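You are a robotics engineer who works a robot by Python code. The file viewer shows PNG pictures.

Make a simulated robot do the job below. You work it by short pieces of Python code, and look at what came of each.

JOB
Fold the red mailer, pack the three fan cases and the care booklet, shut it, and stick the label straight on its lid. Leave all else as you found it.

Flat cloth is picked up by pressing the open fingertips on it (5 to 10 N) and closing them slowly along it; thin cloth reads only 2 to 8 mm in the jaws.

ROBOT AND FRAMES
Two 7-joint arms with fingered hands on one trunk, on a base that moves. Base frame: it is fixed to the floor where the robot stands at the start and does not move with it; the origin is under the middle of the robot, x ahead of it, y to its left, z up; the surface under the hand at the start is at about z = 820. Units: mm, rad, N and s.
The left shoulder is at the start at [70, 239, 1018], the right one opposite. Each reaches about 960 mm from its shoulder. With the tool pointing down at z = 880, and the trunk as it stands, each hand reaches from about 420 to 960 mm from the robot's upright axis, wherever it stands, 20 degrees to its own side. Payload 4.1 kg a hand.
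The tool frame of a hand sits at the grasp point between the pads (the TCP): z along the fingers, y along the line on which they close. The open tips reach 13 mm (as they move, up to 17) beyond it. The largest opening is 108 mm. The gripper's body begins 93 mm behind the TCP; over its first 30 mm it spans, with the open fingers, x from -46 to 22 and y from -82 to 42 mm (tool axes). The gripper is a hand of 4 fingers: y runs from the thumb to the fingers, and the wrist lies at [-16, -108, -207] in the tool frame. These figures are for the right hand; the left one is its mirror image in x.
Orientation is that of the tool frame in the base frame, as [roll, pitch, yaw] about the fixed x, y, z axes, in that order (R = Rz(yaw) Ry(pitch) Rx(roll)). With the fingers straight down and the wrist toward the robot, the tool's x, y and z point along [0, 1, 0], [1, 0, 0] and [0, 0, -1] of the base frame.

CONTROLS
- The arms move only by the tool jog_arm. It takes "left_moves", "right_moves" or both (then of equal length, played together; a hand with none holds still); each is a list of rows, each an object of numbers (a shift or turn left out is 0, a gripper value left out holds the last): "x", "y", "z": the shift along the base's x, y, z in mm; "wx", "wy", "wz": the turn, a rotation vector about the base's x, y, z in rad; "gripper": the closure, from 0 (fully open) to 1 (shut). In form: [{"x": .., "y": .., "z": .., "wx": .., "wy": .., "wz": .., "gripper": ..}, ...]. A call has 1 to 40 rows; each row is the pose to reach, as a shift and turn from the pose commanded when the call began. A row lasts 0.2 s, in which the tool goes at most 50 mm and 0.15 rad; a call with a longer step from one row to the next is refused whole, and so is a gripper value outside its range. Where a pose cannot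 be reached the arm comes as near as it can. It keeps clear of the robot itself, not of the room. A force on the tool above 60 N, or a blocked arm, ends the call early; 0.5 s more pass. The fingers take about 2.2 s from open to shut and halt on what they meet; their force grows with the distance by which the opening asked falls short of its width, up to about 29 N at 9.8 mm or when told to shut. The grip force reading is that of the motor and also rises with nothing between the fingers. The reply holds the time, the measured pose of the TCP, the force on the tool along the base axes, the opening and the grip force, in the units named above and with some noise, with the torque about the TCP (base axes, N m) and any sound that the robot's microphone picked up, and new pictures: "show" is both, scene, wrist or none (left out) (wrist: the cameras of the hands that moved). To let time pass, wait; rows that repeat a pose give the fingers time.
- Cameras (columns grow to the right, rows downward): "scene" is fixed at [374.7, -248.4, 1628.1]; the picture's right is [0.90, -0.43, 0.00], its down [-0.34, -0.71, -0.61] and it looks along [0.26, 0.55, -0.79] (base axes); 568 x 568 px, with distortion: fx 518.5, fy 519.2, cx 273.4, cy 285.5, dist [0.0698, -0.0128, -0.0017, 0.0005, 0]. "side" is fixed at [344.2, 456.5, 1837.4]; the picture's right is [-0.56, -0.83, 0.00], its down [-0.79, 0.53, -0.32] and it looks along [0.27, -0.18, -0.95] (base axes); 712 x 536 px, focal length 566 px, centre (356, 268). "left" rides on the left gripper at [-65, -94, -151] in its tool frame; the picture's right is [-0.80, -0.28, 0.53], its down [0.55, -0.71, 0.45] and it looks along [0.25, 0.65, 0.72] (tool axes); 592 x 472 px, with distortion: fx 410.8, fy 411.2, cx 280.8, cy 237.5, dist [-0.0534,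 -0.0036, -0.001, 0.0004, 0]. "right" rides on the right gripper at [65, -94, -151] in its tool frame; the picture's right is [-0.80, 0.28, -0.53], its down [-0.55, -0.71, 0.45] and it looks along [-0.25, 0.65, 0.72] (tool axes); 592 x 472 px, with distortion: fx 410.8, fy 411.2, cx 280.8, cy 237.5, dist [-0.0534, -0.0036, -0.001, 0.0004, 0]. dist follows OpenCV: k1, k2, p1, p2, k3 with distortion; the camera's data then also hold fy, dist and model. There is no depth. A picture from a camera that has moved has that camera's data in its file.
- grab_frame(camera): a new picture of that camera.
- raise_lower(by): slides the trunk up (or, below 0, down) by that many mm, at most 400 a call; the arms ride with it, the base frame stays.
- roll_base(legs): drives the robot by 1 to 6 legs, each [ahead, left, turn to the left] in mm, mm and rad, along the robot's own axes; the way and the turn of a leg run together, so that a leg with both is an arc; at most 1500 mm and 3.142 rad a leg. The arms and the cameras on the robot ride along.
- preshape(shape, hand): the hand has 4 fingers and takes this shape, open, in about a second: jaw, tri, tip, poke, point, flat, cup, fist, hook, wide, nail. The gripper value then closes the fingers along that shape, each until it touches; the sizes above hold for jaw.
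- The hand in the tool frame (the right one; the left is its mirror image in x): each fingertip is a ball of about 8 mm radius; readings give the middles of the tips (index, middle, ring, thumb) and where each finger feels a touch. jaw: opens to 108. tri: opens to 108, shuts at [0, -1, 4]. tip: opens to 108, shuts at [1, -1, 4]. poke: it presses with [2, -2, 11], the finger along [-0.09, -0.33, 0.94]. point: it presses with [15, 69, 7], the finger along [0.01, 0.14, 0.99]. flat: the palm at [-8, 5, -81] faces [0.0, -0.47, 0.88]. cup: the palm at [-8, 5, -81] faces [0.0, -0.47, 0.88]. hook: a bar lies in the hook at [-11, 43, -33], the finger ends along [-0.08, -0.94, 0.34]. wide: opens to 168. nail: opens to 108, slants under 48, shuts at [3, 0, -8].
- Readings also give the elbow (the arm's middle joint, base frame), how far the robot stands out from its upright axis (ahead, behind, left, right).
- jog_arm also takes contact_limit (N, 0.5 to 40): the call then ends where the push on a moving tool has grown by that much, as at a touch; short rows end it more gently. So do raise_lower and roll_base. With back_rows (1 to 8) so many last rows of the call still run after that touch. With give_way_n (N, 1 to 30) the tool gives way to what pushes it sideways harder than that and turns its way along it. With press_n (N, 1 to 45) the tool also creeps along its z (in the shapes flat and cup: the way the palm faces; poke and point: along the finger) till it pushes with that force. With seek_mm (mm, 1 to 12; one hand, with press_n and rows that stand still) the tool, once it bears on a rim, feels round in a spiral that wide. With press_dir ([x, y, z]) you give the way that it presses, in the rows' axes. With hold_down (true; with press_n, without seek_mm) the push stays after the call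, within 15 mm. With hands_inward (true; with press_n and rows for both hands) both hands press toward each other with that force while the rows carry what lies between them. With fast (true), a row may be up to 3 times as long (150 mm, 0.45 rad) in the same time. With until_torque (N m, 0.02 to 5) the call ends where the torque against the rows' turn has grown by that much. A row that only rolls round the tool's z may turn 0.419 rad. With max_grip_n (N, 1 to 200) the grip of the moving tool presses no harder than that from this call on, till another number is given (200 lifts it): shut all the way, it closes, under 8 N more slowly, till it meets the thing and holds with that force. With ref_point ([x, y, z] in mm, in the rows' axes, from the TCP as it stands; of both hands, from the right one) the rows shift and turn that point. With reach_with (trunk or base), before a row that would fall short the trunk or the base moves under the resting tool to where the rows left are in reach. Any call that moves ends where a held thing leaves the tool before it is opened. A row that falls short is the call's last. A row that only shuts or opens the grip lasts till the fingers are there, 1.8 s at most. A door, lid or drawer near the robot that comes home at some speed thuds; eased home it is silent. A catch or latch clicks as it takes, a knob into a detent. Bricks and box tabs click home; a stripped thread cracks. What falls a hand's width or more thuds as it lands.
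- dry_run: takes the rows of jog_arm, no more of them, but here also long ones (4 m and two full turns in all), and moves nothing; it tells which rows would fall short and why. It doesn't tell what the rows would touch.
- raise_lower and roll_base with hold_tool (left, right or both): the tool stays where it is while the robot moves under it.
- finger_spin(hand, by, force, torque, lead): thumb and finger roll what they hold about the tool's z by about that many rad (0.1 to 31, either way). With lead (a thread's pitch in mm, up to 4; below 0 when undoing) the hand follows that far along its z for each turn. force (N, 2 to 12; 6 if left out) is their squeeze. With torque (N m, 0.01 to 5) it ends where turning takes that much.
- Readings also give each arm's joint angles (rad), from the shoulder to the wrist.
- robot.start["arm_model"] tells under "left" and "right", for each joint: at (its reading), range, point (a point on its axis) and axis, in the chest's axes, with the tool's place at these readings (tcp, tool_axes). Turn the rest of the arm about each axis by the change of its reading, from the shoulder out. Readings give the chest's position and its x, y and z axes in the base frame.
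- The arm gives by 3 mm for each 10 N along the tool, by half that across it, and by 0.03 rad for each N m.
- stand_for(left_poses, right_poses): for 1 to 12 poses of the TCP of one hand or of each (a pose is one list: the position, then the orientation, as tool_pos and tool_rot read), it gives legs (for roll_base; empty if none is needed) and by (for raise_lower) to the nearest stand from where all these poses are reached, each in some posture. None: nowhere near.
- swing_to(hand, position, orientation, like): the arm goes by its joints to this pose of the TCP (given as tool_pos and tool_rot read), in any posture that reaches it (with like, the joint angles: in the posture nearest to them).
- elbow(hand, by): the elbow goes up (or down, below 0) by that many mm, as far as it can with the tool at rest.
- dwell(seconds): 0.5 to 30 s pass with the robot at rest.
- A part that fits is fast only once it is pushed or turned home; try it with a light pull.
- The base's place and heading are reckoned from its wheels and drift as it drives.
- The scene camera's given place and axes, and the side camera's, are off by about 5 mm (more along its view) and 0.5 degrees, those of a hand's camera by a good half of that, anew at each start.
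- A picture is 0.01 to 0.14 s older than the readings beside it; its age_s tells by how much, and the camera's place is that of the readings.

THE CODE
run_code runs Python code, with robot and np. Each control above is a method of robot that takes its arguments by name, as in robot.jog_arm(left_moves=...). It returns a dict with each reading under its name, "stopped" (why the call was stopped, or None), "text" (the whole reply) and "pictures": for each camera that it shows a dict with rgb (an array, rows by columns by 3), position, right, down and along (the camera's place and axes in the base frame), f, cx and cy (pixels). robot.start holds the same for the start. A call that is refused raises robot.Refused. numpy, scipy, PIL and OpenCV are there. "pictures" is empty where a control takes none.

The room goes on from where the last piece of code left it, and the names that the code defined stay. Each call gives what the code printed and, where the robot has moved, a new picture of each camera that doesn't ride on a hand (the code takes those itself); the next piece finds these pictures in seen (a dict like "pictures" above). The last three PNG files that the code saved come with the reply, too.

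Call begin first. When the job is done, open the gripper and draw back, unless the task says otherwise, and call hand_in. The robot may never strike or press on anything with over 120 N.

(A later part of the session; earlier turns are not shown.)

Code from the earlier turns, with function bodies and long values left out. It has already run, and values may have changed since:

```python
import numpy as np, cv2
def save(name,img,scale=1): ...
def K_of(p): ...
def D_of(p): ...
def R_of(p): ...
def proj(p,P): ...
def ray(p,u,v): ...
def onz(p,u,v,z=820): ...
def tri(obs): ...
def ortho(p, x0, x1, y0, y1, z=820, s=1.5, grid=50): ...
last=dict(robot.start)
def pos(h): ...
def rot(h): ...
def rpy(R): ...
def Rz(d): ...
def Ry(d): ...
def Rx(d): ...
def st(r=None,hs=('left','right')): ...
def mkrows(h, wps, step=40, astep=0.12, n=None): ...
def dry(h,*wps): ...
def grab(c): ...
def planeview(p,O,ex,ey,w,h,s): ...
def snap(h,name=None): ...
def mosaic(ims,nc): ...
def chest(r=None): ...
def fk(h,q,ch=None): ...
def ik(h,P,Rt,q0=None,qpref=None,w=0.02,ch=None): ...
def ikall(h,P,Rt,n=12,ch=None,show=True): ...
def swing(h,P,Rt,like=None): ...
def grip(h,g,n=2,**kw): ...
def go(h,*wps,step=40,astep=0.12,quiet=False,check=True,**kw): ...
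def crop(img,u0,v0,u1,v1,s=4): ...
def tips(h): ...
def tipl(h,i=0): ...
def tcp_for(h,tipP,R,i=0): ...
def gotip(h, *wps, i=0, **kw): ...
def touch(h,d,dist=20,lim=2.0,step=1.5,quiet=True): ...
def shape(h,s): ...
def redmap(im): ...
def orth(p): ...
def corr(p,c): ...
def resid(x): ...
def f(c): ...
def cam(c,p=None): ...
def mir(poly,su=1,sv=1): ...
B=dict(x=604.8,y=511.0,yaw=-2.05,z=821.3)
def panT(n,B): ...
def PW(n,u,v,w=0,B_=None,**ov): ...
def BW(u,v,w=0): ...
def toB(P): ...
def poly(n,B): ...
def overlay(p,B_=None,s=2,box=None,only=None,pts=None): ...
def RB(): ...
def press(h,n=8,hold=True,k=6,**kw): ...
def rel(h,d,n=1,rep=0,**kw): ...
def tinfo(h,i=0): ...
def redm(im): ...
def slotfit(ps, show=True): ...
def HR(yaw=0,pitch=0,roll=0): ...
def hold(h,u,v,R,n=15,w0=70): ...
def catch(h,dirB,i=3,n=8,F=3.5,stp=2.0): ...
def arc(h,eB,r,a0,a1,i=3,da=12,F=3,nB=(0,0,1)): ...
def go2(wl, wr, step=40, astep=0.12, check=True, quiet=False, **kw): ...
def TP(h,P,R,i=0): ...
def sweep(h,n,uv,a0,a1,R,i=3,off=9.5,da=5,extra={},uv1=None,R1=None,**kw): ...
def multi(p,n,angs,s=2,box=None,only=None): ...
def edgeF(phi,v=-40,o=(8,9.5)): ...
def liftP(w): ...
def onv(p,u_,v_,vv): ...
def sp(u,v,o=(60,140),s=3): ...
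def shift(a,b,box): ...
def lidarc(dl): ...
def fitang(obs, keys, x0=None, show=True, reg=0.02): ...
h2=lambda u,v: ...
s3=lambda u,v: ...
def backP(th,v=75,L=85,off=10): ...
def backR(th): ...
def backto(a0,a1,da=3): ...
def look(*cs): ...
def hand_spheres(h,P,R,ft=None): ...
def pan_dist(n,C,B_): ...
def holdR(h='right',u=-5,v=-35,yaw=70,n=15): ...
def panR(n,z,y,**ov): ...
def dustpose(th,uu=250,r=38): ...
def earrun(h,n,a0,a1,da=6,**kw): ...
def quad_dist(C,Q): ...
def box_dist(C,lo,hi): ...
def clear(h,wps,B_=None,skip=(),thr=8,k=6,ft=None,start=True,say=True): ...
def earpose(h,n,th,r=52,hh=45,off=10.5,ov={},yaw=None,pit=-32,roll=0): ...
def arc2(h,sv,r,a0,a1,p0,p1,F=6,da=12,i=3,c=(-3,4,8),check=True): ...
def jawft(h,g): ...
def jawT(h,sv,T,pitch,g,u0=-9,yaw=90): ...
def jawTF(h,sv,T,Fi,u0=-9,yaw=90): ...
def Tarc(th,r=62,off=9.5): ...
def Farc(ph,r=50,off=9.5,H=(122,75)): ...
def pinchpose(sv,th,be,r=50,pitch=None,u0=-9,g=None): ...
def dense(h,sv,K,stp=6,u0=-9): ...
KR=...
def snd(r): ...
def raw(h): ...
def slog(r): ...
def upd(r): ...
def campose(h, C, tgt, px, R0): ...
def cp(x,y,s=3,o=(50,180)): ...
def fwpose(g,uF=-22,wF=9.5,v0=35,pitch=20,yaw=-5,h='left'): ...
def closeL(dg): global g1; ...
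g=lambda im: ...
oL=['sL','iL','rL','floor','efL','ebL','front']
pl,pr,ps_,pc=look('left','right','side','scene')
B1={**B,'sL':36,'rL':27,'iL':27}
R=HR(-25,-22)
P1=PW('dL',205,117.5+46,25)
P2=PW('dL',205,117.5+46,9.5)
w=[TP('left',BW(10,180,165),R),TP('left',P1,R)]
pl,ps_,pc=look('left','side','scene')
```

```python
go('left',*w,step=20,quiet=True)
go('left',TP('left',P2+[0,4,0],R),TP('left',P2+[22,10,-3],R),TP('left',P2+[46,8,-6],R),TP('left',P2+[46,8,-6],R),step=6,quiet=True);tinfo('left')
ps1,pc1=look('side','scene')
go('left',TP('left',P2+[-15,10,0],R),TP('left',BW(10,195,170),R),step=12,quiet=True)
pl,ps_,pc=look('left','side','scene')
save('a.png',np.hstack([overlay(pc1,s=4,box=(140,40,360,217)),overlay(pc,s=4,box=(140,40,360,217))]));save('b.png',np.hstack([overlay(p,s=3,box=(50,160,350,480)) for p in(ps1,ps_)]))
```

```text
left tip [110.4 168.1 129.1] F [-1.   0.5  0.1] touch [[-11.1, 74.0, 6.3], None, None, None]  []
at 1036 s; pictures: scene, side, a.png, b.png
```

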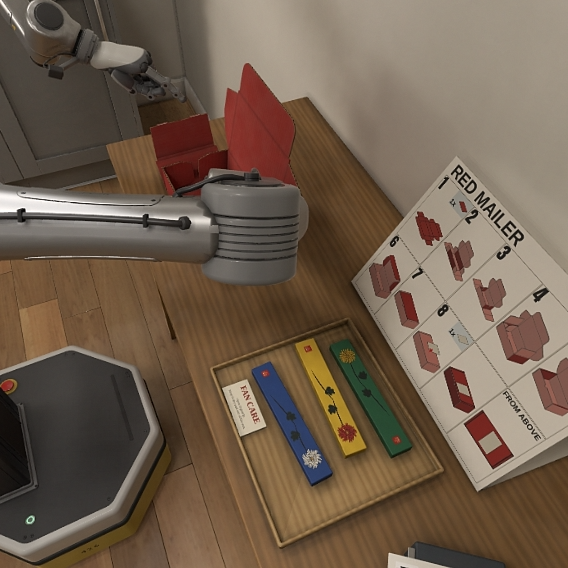

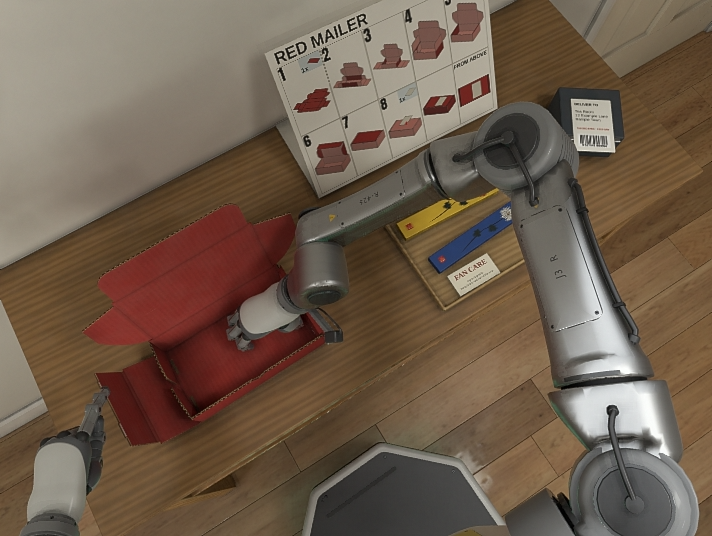

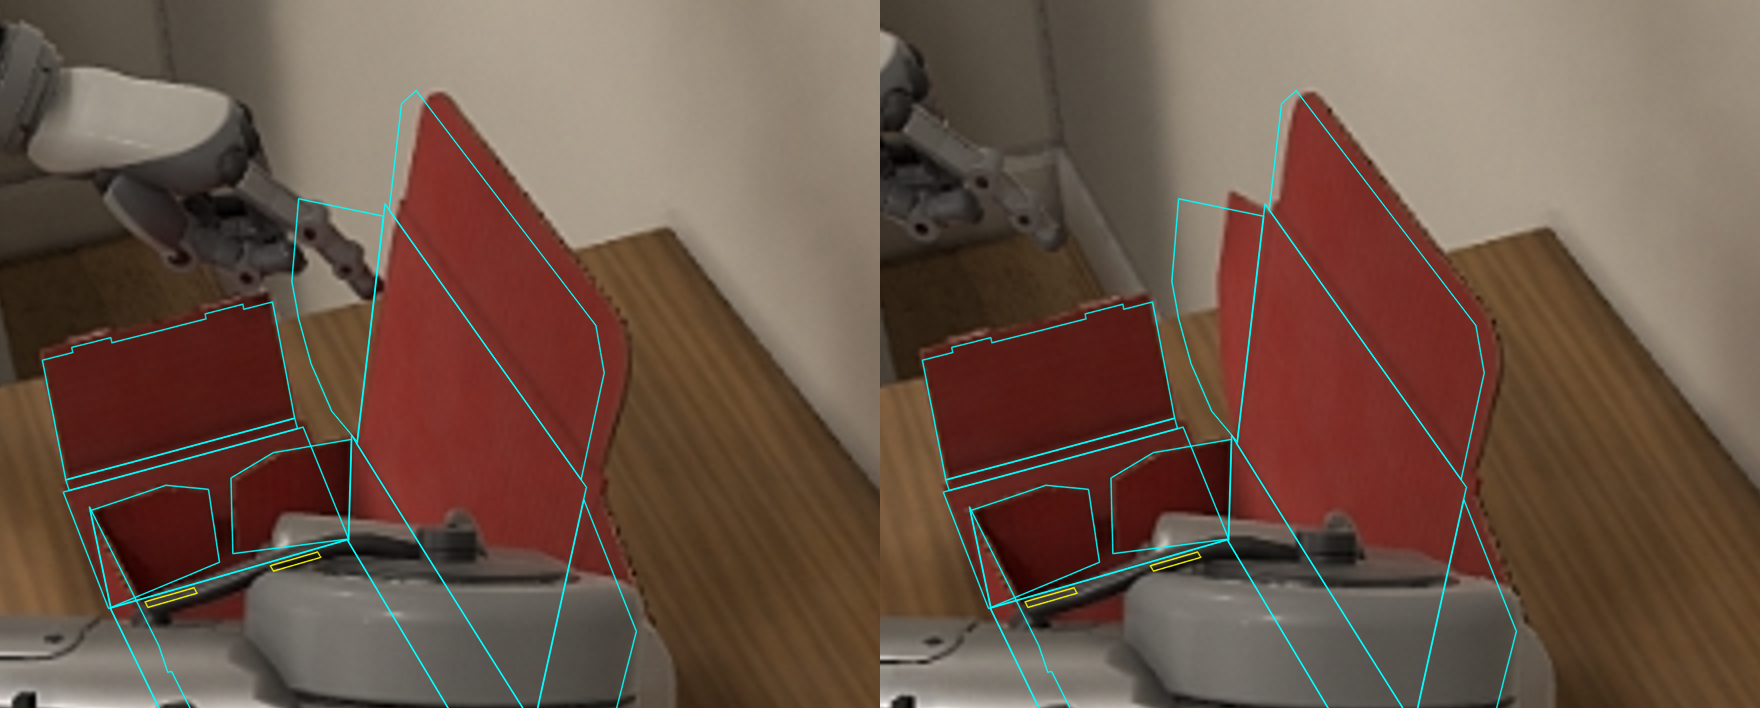

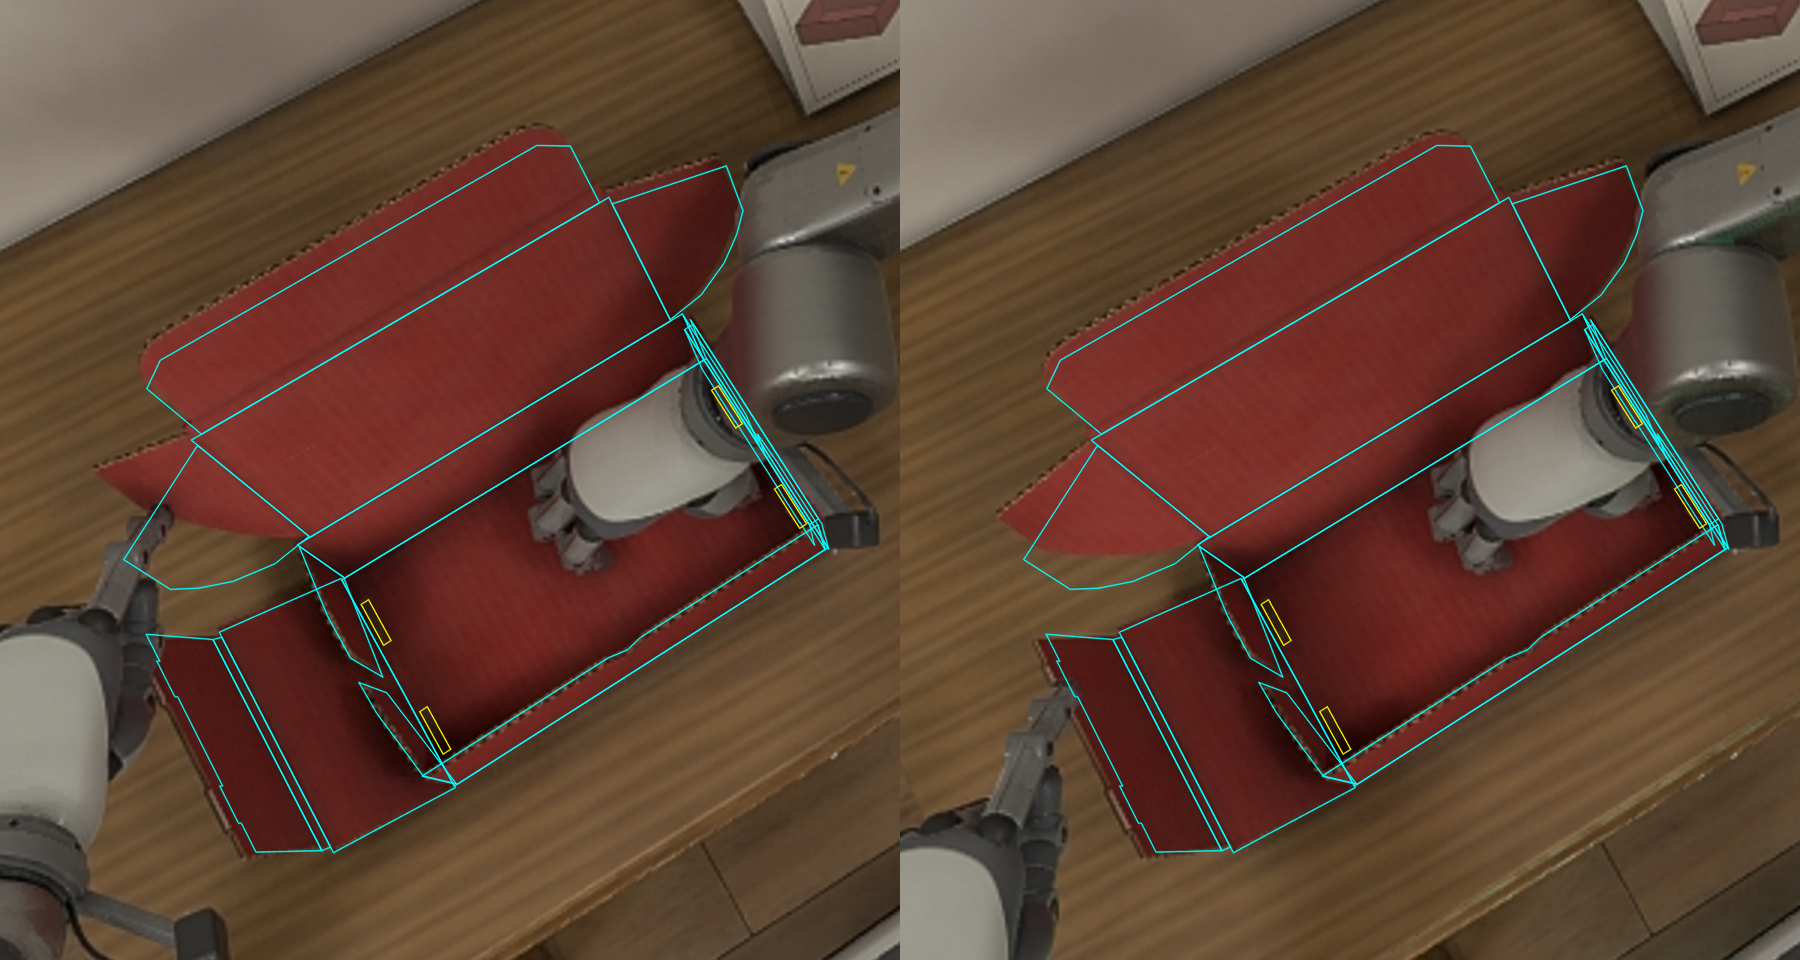

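```python
B.update(lid=-6.5,dL=-4,sL=26,rL=27.5,iL=27.5)
w1=pinchpose(1,26,81,r=105,g=0.55);w2=pinchpose(1,26,81,r=52,g=0.55)
go('left',(BW(-30,235,170),HR(-60,-10)),step=20,quiet=True)
shape('left','jaw');grip('left',0.55)
clear('left',[w1,w2],thr=15)
go('left',w1,step=20,quiet=True);go('left',w2,step=10,quiet=True);print(last['left_joint angles'],last['left_elbow'])
grip('left',1.0,n=3,max_grip_n=12);tinfo('left',3)
for A in([(30,88),(35,94),(40,99),(45,101),(45,101)],[(50,101),(55,101),(60,102),(60,102)],[(66,105),(72,109),(78,113),(83,117),(88,121),(88,121)]):
    go('left',*[pinchpose(1,a,b,r=52,pitch=min((b-90)*0.5,5.5+(b-101)*0.35) if b>101 else None) for a,b in A],step=5,quiet=True);print(A[-1],end=' ');tinfo('left',3)
    if np.linalg.norm(last['left_wrist_force'])>4.5: break
pl,pr,ps_=look('left','right','side')
B1={**B,'sL':88,'rL':16.5,'iL':16.5}
save('a.png',np.hstack([overlay(pl,B1,s=1.5,only=oL),overlay(pr,B1,s=1.5,only=oL)]));save('b.png',overlay(ps_,B1,s=3,box=(50,180,420,500)))
```

```text
clear left {}
[1.428, 1.276, -2.018, 1.756, -0.422, 0.616, 1.398] [402.5, 1034.5, 1293.2]
left tip [ -7.3 216.7  88.8] F [-0.2 -1.4  0.2] touch [[-8.3, -3.4, 5.5], [10.1, -2.8, 4.1], [27.3, -2.8, 1.1], [0.3, -5.5, 2.2]]  []
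(45, 101) left tip [ -9.9 182.9 110.5] F [ 1.4 -0.3 -1.1] touch [[-8.2, -3.3, 4.0], [9.6, -3.4, 3.7], [26.3, -2.9, 0.0], [-0.6, -5.6, 3.4]]  []
(60, 102) left tip [ -8.8 168.5 120.7] F [ 0.1 -0.1 -3.9] touch [[-8.1, -2.5, 3.7], [10.1, -3.0, 3.0], [27.2, -2.6, -0.1], [-1.2, -5.8, 2.8]]  []
(88, 121) left tip [-10.2 112.3 126.5] F [ 1.3  4.1 -5.7] touch [[-8.6, -2.2, 3.5], [9.8, -2.1, 2.4], [28.1, -1.2, -1.0], [-0.7, -6.1, 4.4]]  []
at 1056 s; pictures: scene, side, a.png, b.png
```

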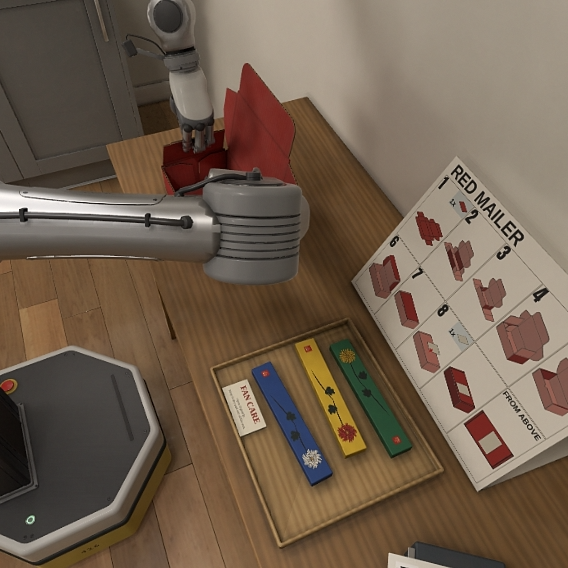

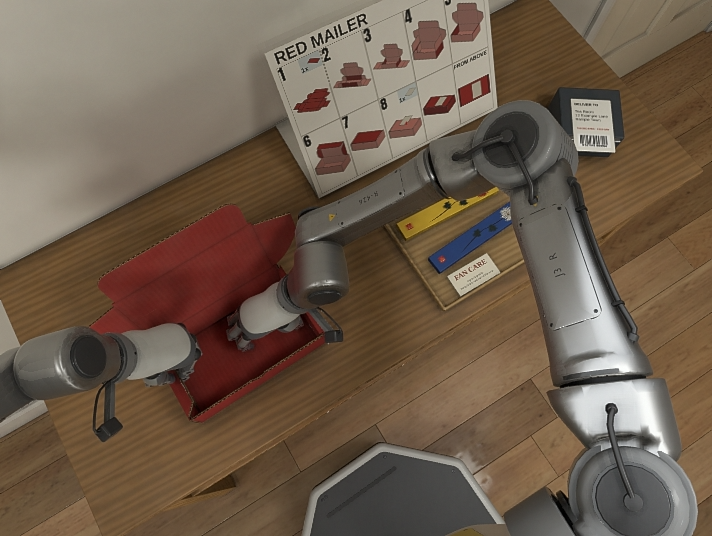

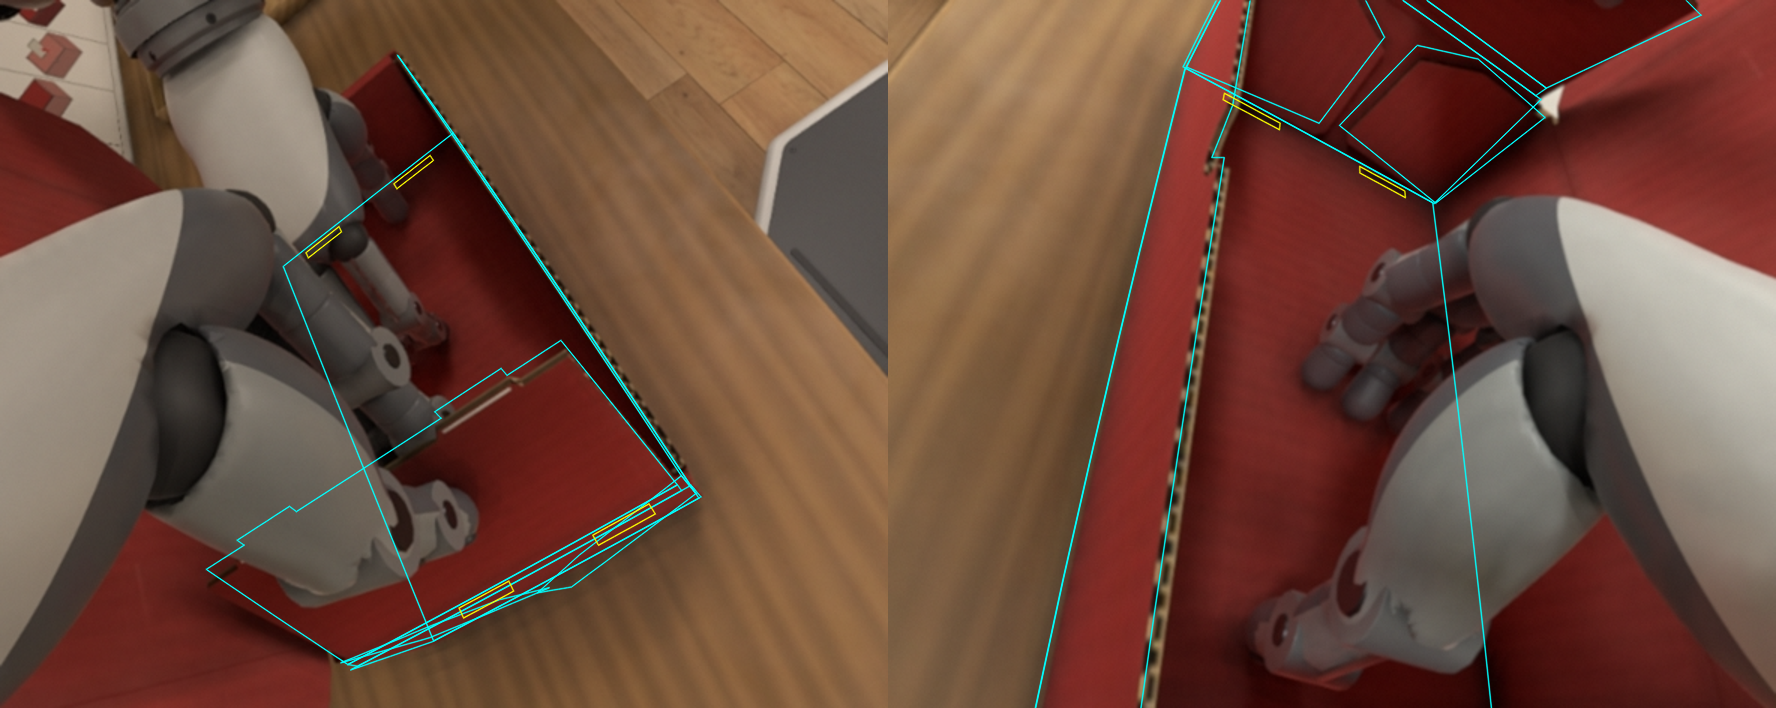

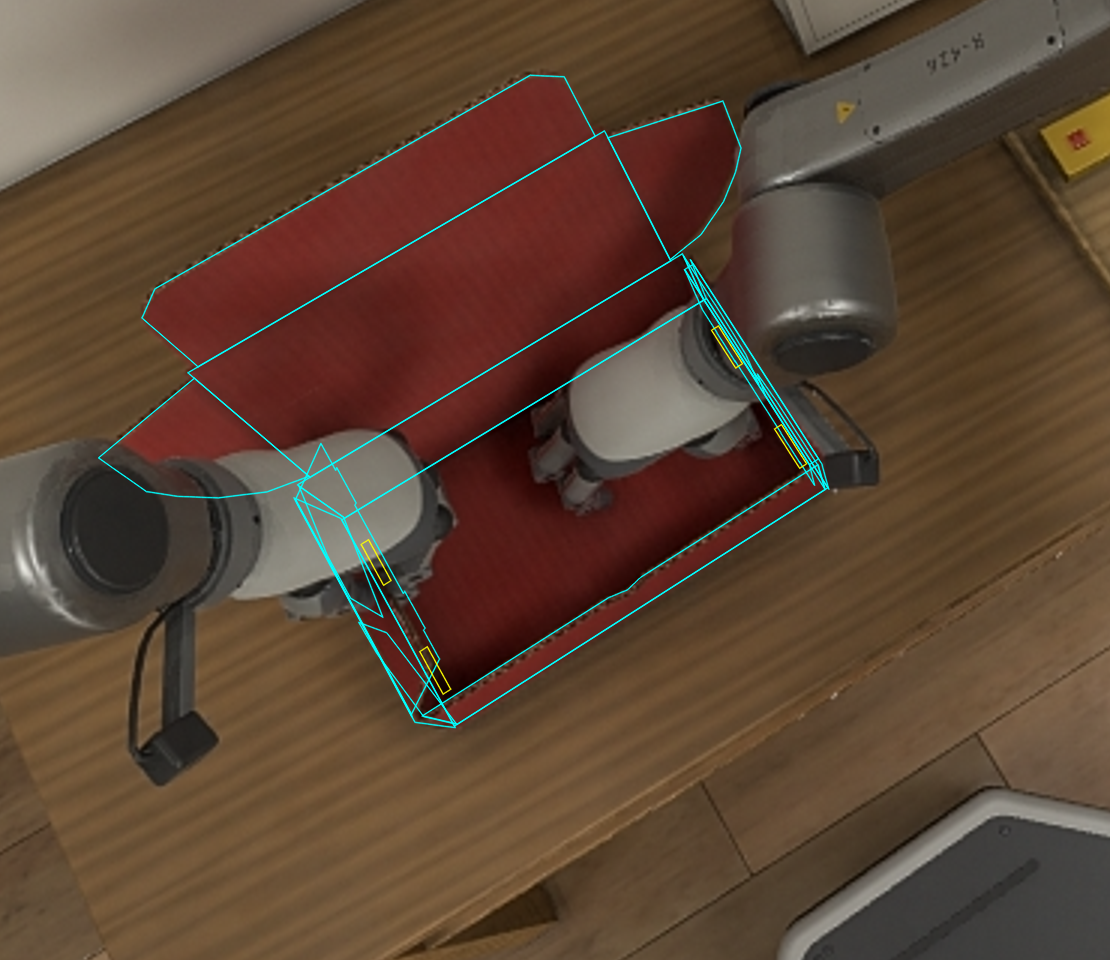

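```python
A=[(80,115),(72,110),(64,104),(57,100),(57,100)]
go('left',*[pinchpose(1,a,b,r=52,pitch=5+(b-101)*0.35) for a,b in A],step=6,quiet=True);tinfo('left',3)
grip('left',0.45,n=2)
go('left',(pos('left')+[0,0,48],HR(-90,-5)),step=12,quiet=True)
go('left',jawTF('left',1,(292,135),(197,160)),step=20,quiet=True)
B.update(sL=52,rL=24,iL=24)
pl0,=look('left')
W=dense('left',1,KR[:3],stp=9);go('left',*W,quiet=True,max_grip_n=14);tinfo('left',1)
W=dense('left',1,KR[2:7],stp=6);go('left',*W,W[-1],W[-1],quiet=True);tinfo('left',1);print(toB(tips('left')).round())
pl,pr,ps_=look('left','right','side')
B1={**B,'sL':89,'rL':46,'iL':46}
save('a.png',np.hstack([overlay(pl0,s=1.5,only=oL),overlay(pl,B1,s=1.5,only=oL)]));save('b.png',np.hstack([overlay(pr,B1,s=1.5,only=oL),overlay(ps_,B1,s=3,box=(80,240,380,476))]))
```

```text
left tip [ -9.7 170.1 122.5] F [-1.2 -0.6 -1.7] touch [[-9.9, -1.4, 5.1], [9.6, -1.8, 3.2], [27.7, -1.9, -0.8], [-0.6, -5.3, 2.6]]  []
left tip [ -0.4 148.5 113.4] F [0.4 0.8 0. ] touch [[-4.2, 58.6, 11.0], None, None, None]  []
left tip [ 2.5 72.6 87.9] F [0.1 0.5 2.6] touch [None, [11.2, 35.1, 12.4], None, None]  []
[[-16.  73.  88.]
 [  2.  73.  88.]
 [ 21.  74.  92.]
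 [ -6. 139.  58.]]
at 1073 s; pictures: scene, side, a.png, b.png
```

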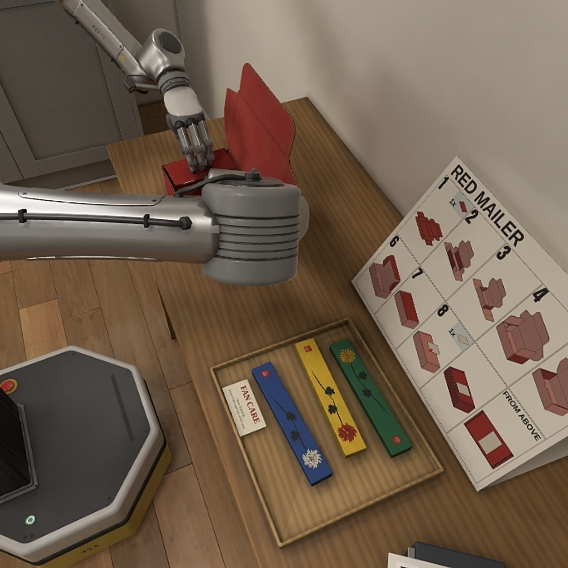

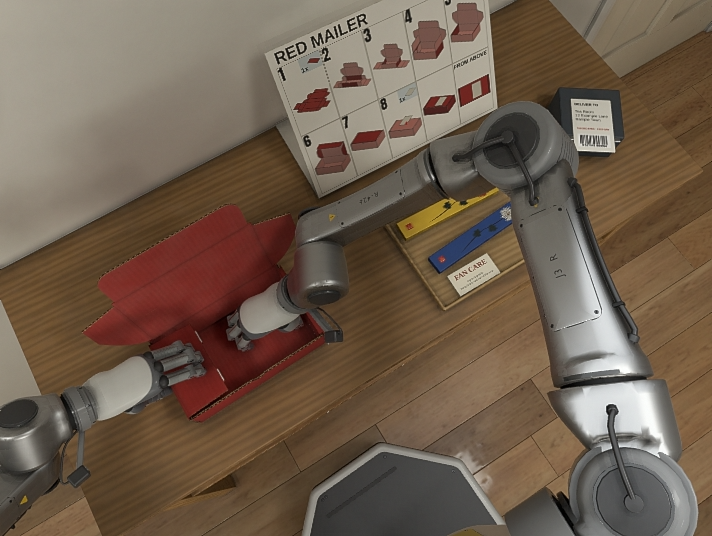

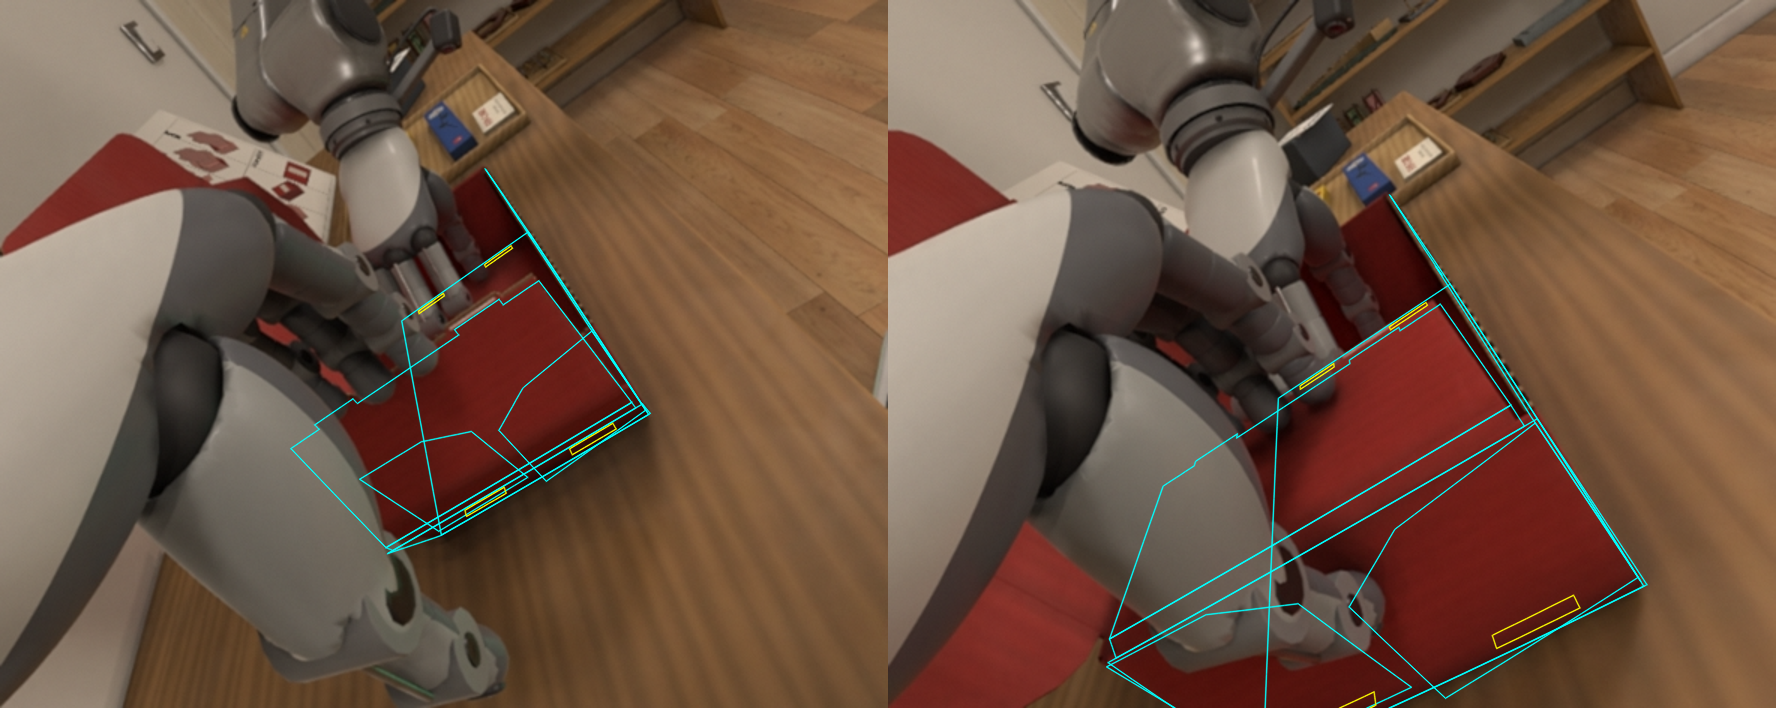

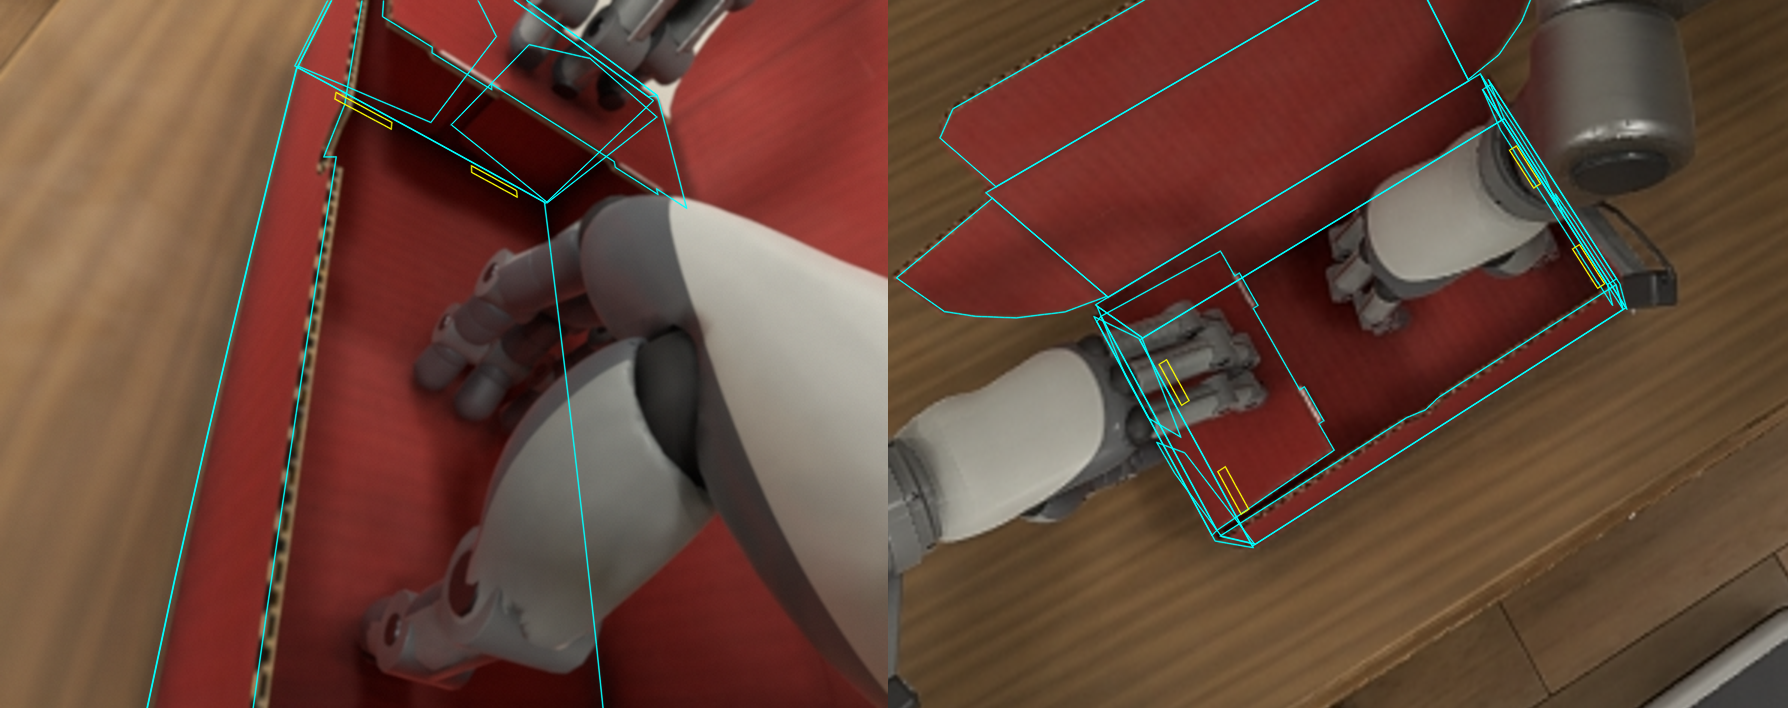

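```python
W=dense('left',1,KR[6:9],stp=4);go('left',*W,W[-1],quiet=True);tinfo('left',1);raw('left')
K=[KR[8],((138,30),Farc(148,r=54)),((138,20),(94,22)),((138,17),(100,17))]
W=dense('left',1,K,stp=4);go('left',*W,W[-1],W[-1],quiet=True,max_grip_n=200);tinfo('left',1);raw('left')
R=HR(-90,0)
go('left',(BW(-9,121,19),R,0.83),(BW(-9,123,19),R,0.88),(BW(-9,125,19),R,0.94),(BW(-9,126,19),R,1.0),(BW(-9,126,19),R,1.0),quiet=True)
grip('left',1.0,n=4);tinfo('left',1);raw('left')
pl,pr,ps_=look('left','right','side')
save('a.png',np.hstack([g(crop(pr['rgb'],180,0,480,200,3)),g(crop(pl['rgb'],200,100,500,300,3))]))
```

```text
left tip [ 0.8 76.8 50. ] F [-1.1  0.8  3.8] touch [[-8.8, 23.7, 7.8], None, [26.9, 20.5, 3.9], [1.6, -23.1, 4.7]]  []
  TCP [ -9.1 107.6  48.4] ft [[-9.0, 28.5, 4.2], [9.9, 30.6, 4.4], [26.4, 25.2, -0.3], [1.8, -30.1, 2.9]] gap 44.4 gf 1.0
left tip [  0.5 101.1  22.1] F [-0.6  1.8 11.6] touch [[-8.9, 11.7, 2.8], [10.7, 11.6, 4.2], [27.0, 11.4, 0.8], [0.0, -10.7, 2.5]]  []
  TCP [ -9.4 119.3  24. ] ft [[-8.6, 16.9, 2.4], [9.9, 18.1, 2.6], [26.3, 16.8, 0.3], [0.3, -17.5, 2.6]] gap 26.4 gf 9.4
left tip [  1.7 114.3  19. ] F [ 1.   4.  11.4] touch [[-8.7, 6.5, 2.7], [9.8, 6.2, 0.5], [27.0, 5.0, -1.0], [-1.5, -3.0, -0.4]]  []
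  TCP [ -8.2 125.8  19.8] ft [[-7.7, 10.4, 2.6], [9.9, 11.5, 0.8], [27.1, 12.1, -0.4], [-0.4, -8.5, -0.5]] gap 16.4 gf 28.9
at 1082 s; pictures: scene, side, a.png
```

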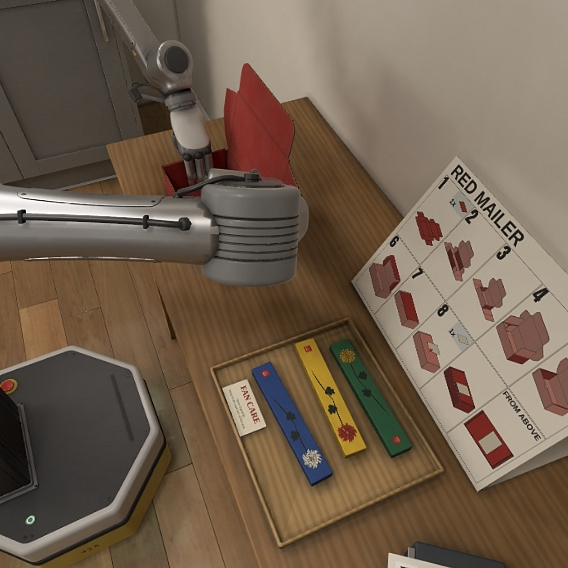

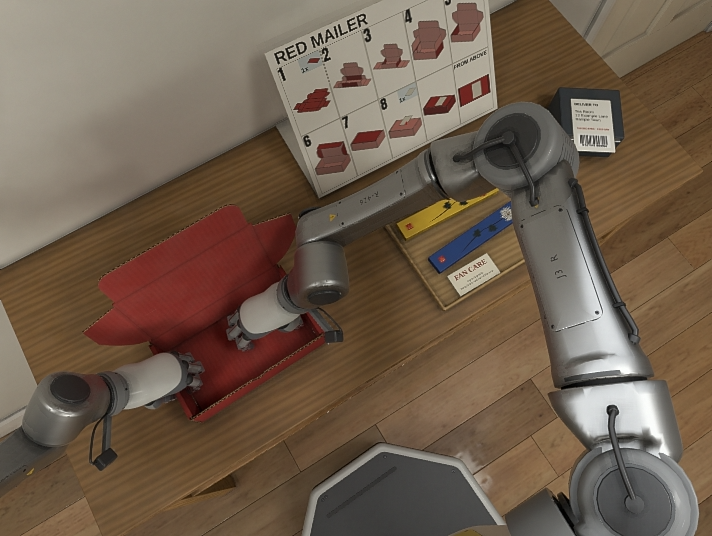

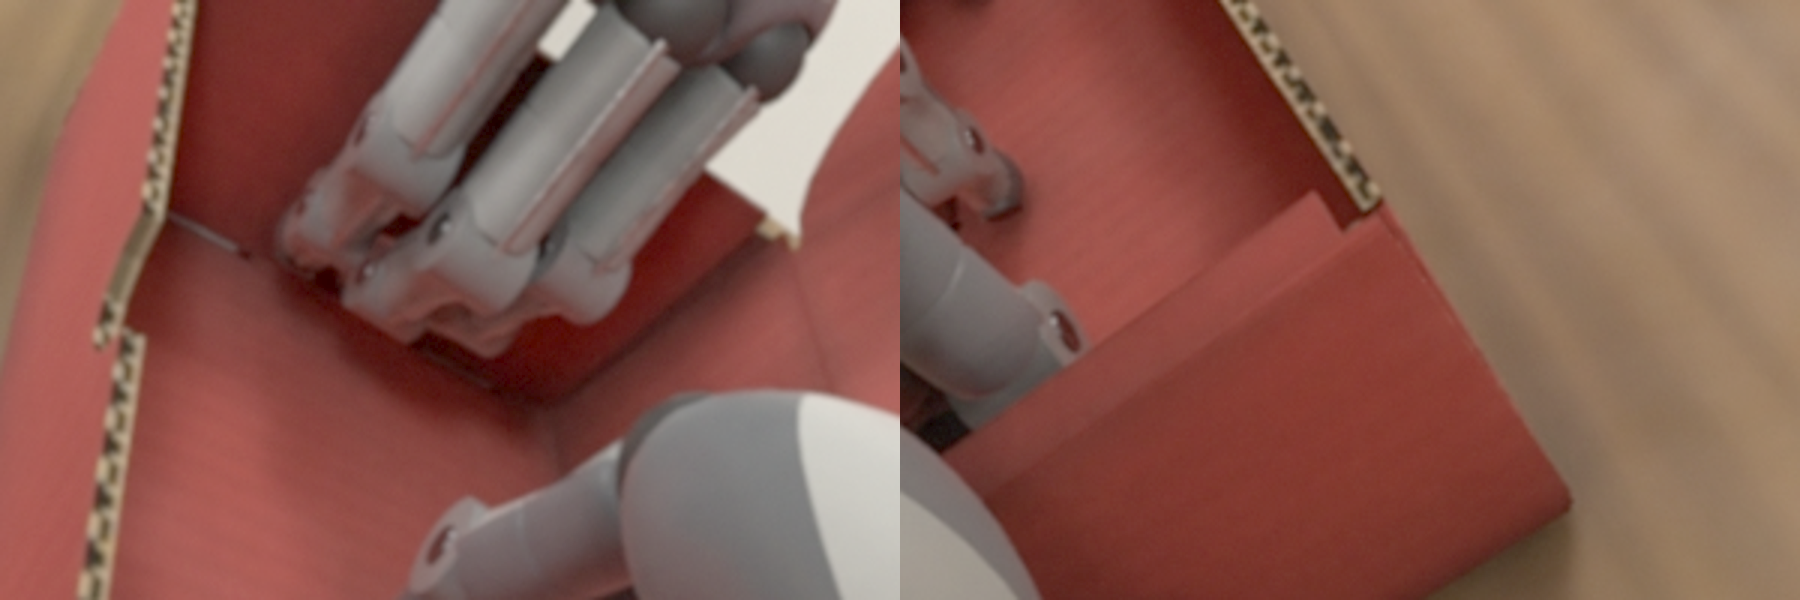

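```python
grip('left',0.8,n=2);tinfo('left',1)
go('left',(BW(-9,125,17),HR(-90,0)),step=3,quiet=True)
grip('left',1.0,n=5);tinfo('left',1);raw('left')
pl,pr,ps_=look('left','right','side')
save('a.png',np.hstack([g(crop(pr['rgb'],180,0,480,200,3)),g(crop(pl['rgb'],200,100,500,300,3))]))
```

```text
left tip [  0.3 108.5  16.7] F [ 0.  -0.5  0.5] touch None  []
left tip [  3.3 116.3  11.5] F [-0.7 -2.2  7.8] touch [[-7.9, 4.8, 7.7], [11.5, 2.8, 3.5], [28.2, 1.7, 0.3], [-0.8, -6.6, 3.4]]  []
  TCP [ -8.9 124.3  15.2] ft [[-8.4, 6.6, 3.9], [12.2, 7.9, 3.8], [27.9, 7.7, -0.4], [-1.1, -11.5, 3.3]] gap 3.4 gf 29.2
at 1088 s; pictures: scene, side, a.png
```

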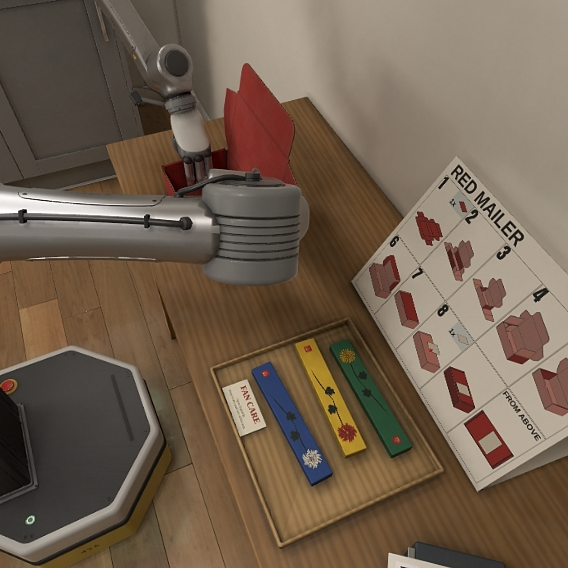

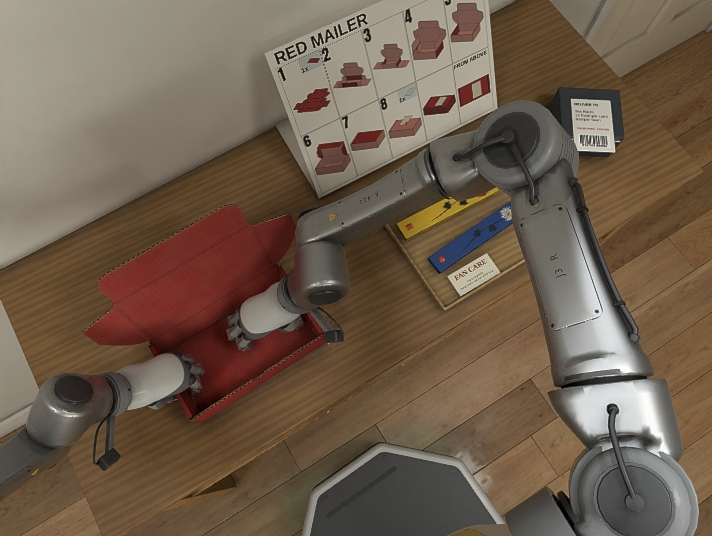

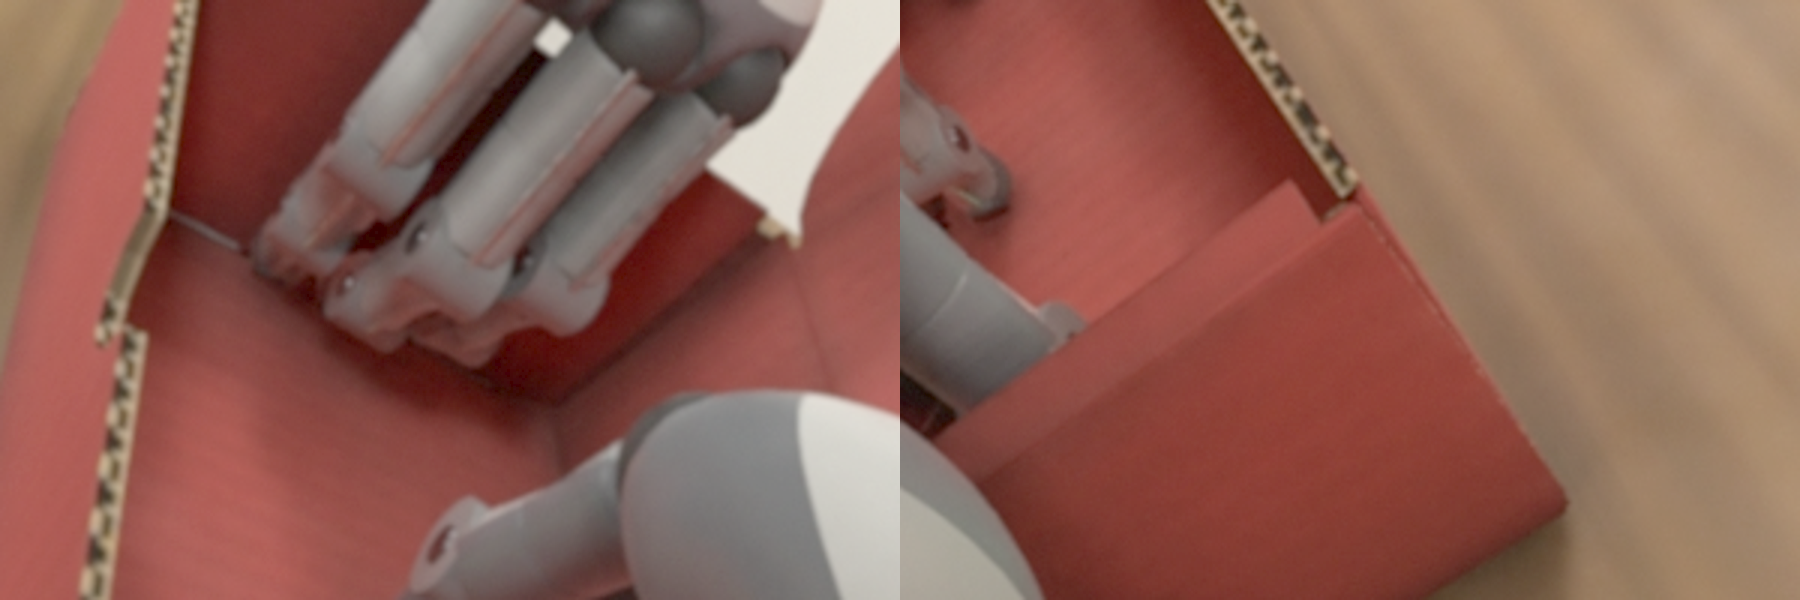

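```python
B.update(sL=90,rL=90,iL=90,efL=90,ebL=90)
rel('left',[0,0,1.5],n=1,rep=2,max_grip_n=8);grip('left',1.0,n=2,max_grip_n=8);tinfo('left',1);raw('left')
wr=[(pos('right')+[0,0,60],None),(pos('right')+[-15,0,115],None),(BW(-70,-50,135),HR(60,-5))]
clear('right',wr,skip=('floor',));go('right',*wr,step=25,quiet=True)
shape('right','point')
R=HR(52,-5)
w=[TP('right',BW(-52,90,112),R),TP('right',BW(-52,122,100),R),TP('right',BW(-52,122,92),R)]
clear('right',w,thr=20);dry('right',*w);print(last['right_joint angles'],last['right_elbow'])
```

```text
left tip [  0.8 116.1  11.7] F [ 1.  -3.8  5.1] touch [[-6.9, 5.7, 9.4], [9.7, 2.4, 3.8], [28.3, 2.0, 0.0], [-0.3, -7.2, 2.9]]  []
  TCP [ -8.9 124.2  15.7] ft [[-9.0, 7.9, 4.0], [9.7, 8.1, 4.1], [27.9, 7.7, -0.4], [-0.2, -12.4, 3.1]] gap 4.4 gf 7.9
clear right {'table': (2.2, 'tip0', 0.0)}
clear right {'other': (-1.0, 'f0', 3.0), 'sL': (9.3, 'tip0', 3.0), 'rL': (8.5, 'tip0', 3.0), 'iL': (8.5, 'tip0', 3.0), 'front': (17.7, 'tip0', 3.0), 'efL': (13.1, 'tip0', 3.0)}
every row is in reach
right fingertips at the last pose, as now bent (base frame): [[563.0, 649.0, 914.0], [534.0, 571.0, 968.0], [544.0, 557.0, 974.0], [544.0, 618.0, 940.0]]
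[2.023, 0.695, -2.557, 2.199, -0.621, -0.466, 2.602] [501.1, 182.5, 1429.1]
at 1096 s; pictures: scene, side
```

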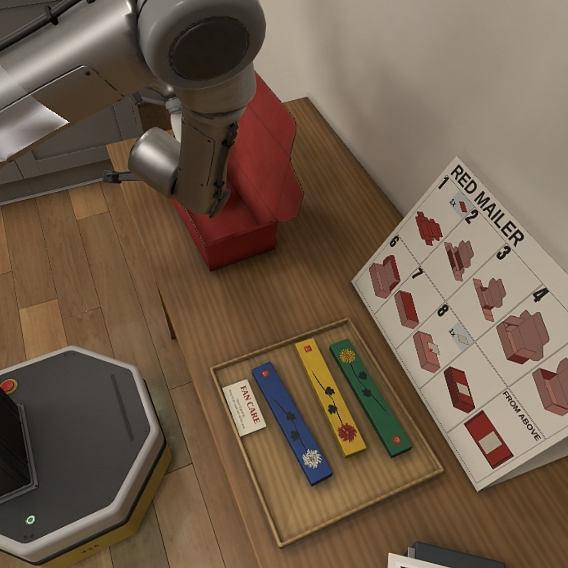

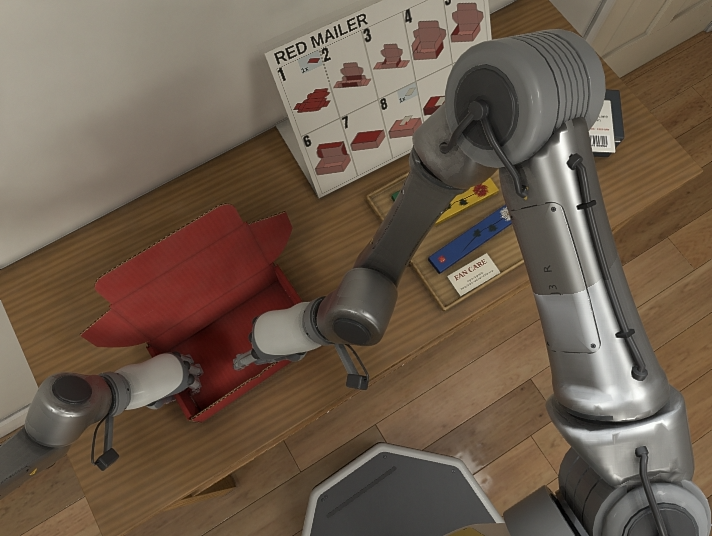

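```python
pl,ps_=look('left','side');raw('left');tinfo('left',1)
t=toB(tips('left'));vc=(t[1,1]+t[3,1])/2;print(vc)
vt=vc-3.5
R=HR(52,-5)
w=[TP('right',BW(-54,90,112),R),TP('right',BW(-54,vt,100),R),TP('right',BW(-54,vt,93),R)]
go('right',*w,step=15,quiet=True);tinfo('right')
pl0,=look('left')
touch('right',[0,0,-1],14,lim=2,step=1);tinfo('right')
pl1,=look('left')
save('a.png',np.hstack([crop(p['rgb'],200,60,500,300,3) for p in(pl0,pl1)]));save('b.png',overlay(ps_,s=3,box=(50,180,420,500)))
```

```text
TCP [ -9.1 124.   14.8] ft [[-8.4, 7.8, 4.4], [9.1, 6.8, 4.1], [27.3, 6.9, 0.3], [-0.1, -13.8, 3.5]] gap 5.3 gf 7.9
left tip [ -0.  117.1  10.7] F [-1.2  1.   8.5] touch [[-6.9, 8.2, 10.0], [9.5, 1.6, 5.1], [26.4, 1.1, -0.3], [-0.2, -7.8, 2.8]]  []
127.45696266865181
right tip [-52.9 125.5  93.2] F [-0.4  0.3 -0.5] touch None  []
right tip [-52.8 124.3  83.8] F [0.3 0.  0.8] touch [[14.7, 66.5, 6.3], None, None, None] stopped in row 13 (right hand): the force on the tool changed by as much as was asked; the commanded pose now lies on the row's line, as far along as the tool got []
at 1104 s; pictures: scene, side, a.png, b.png
```

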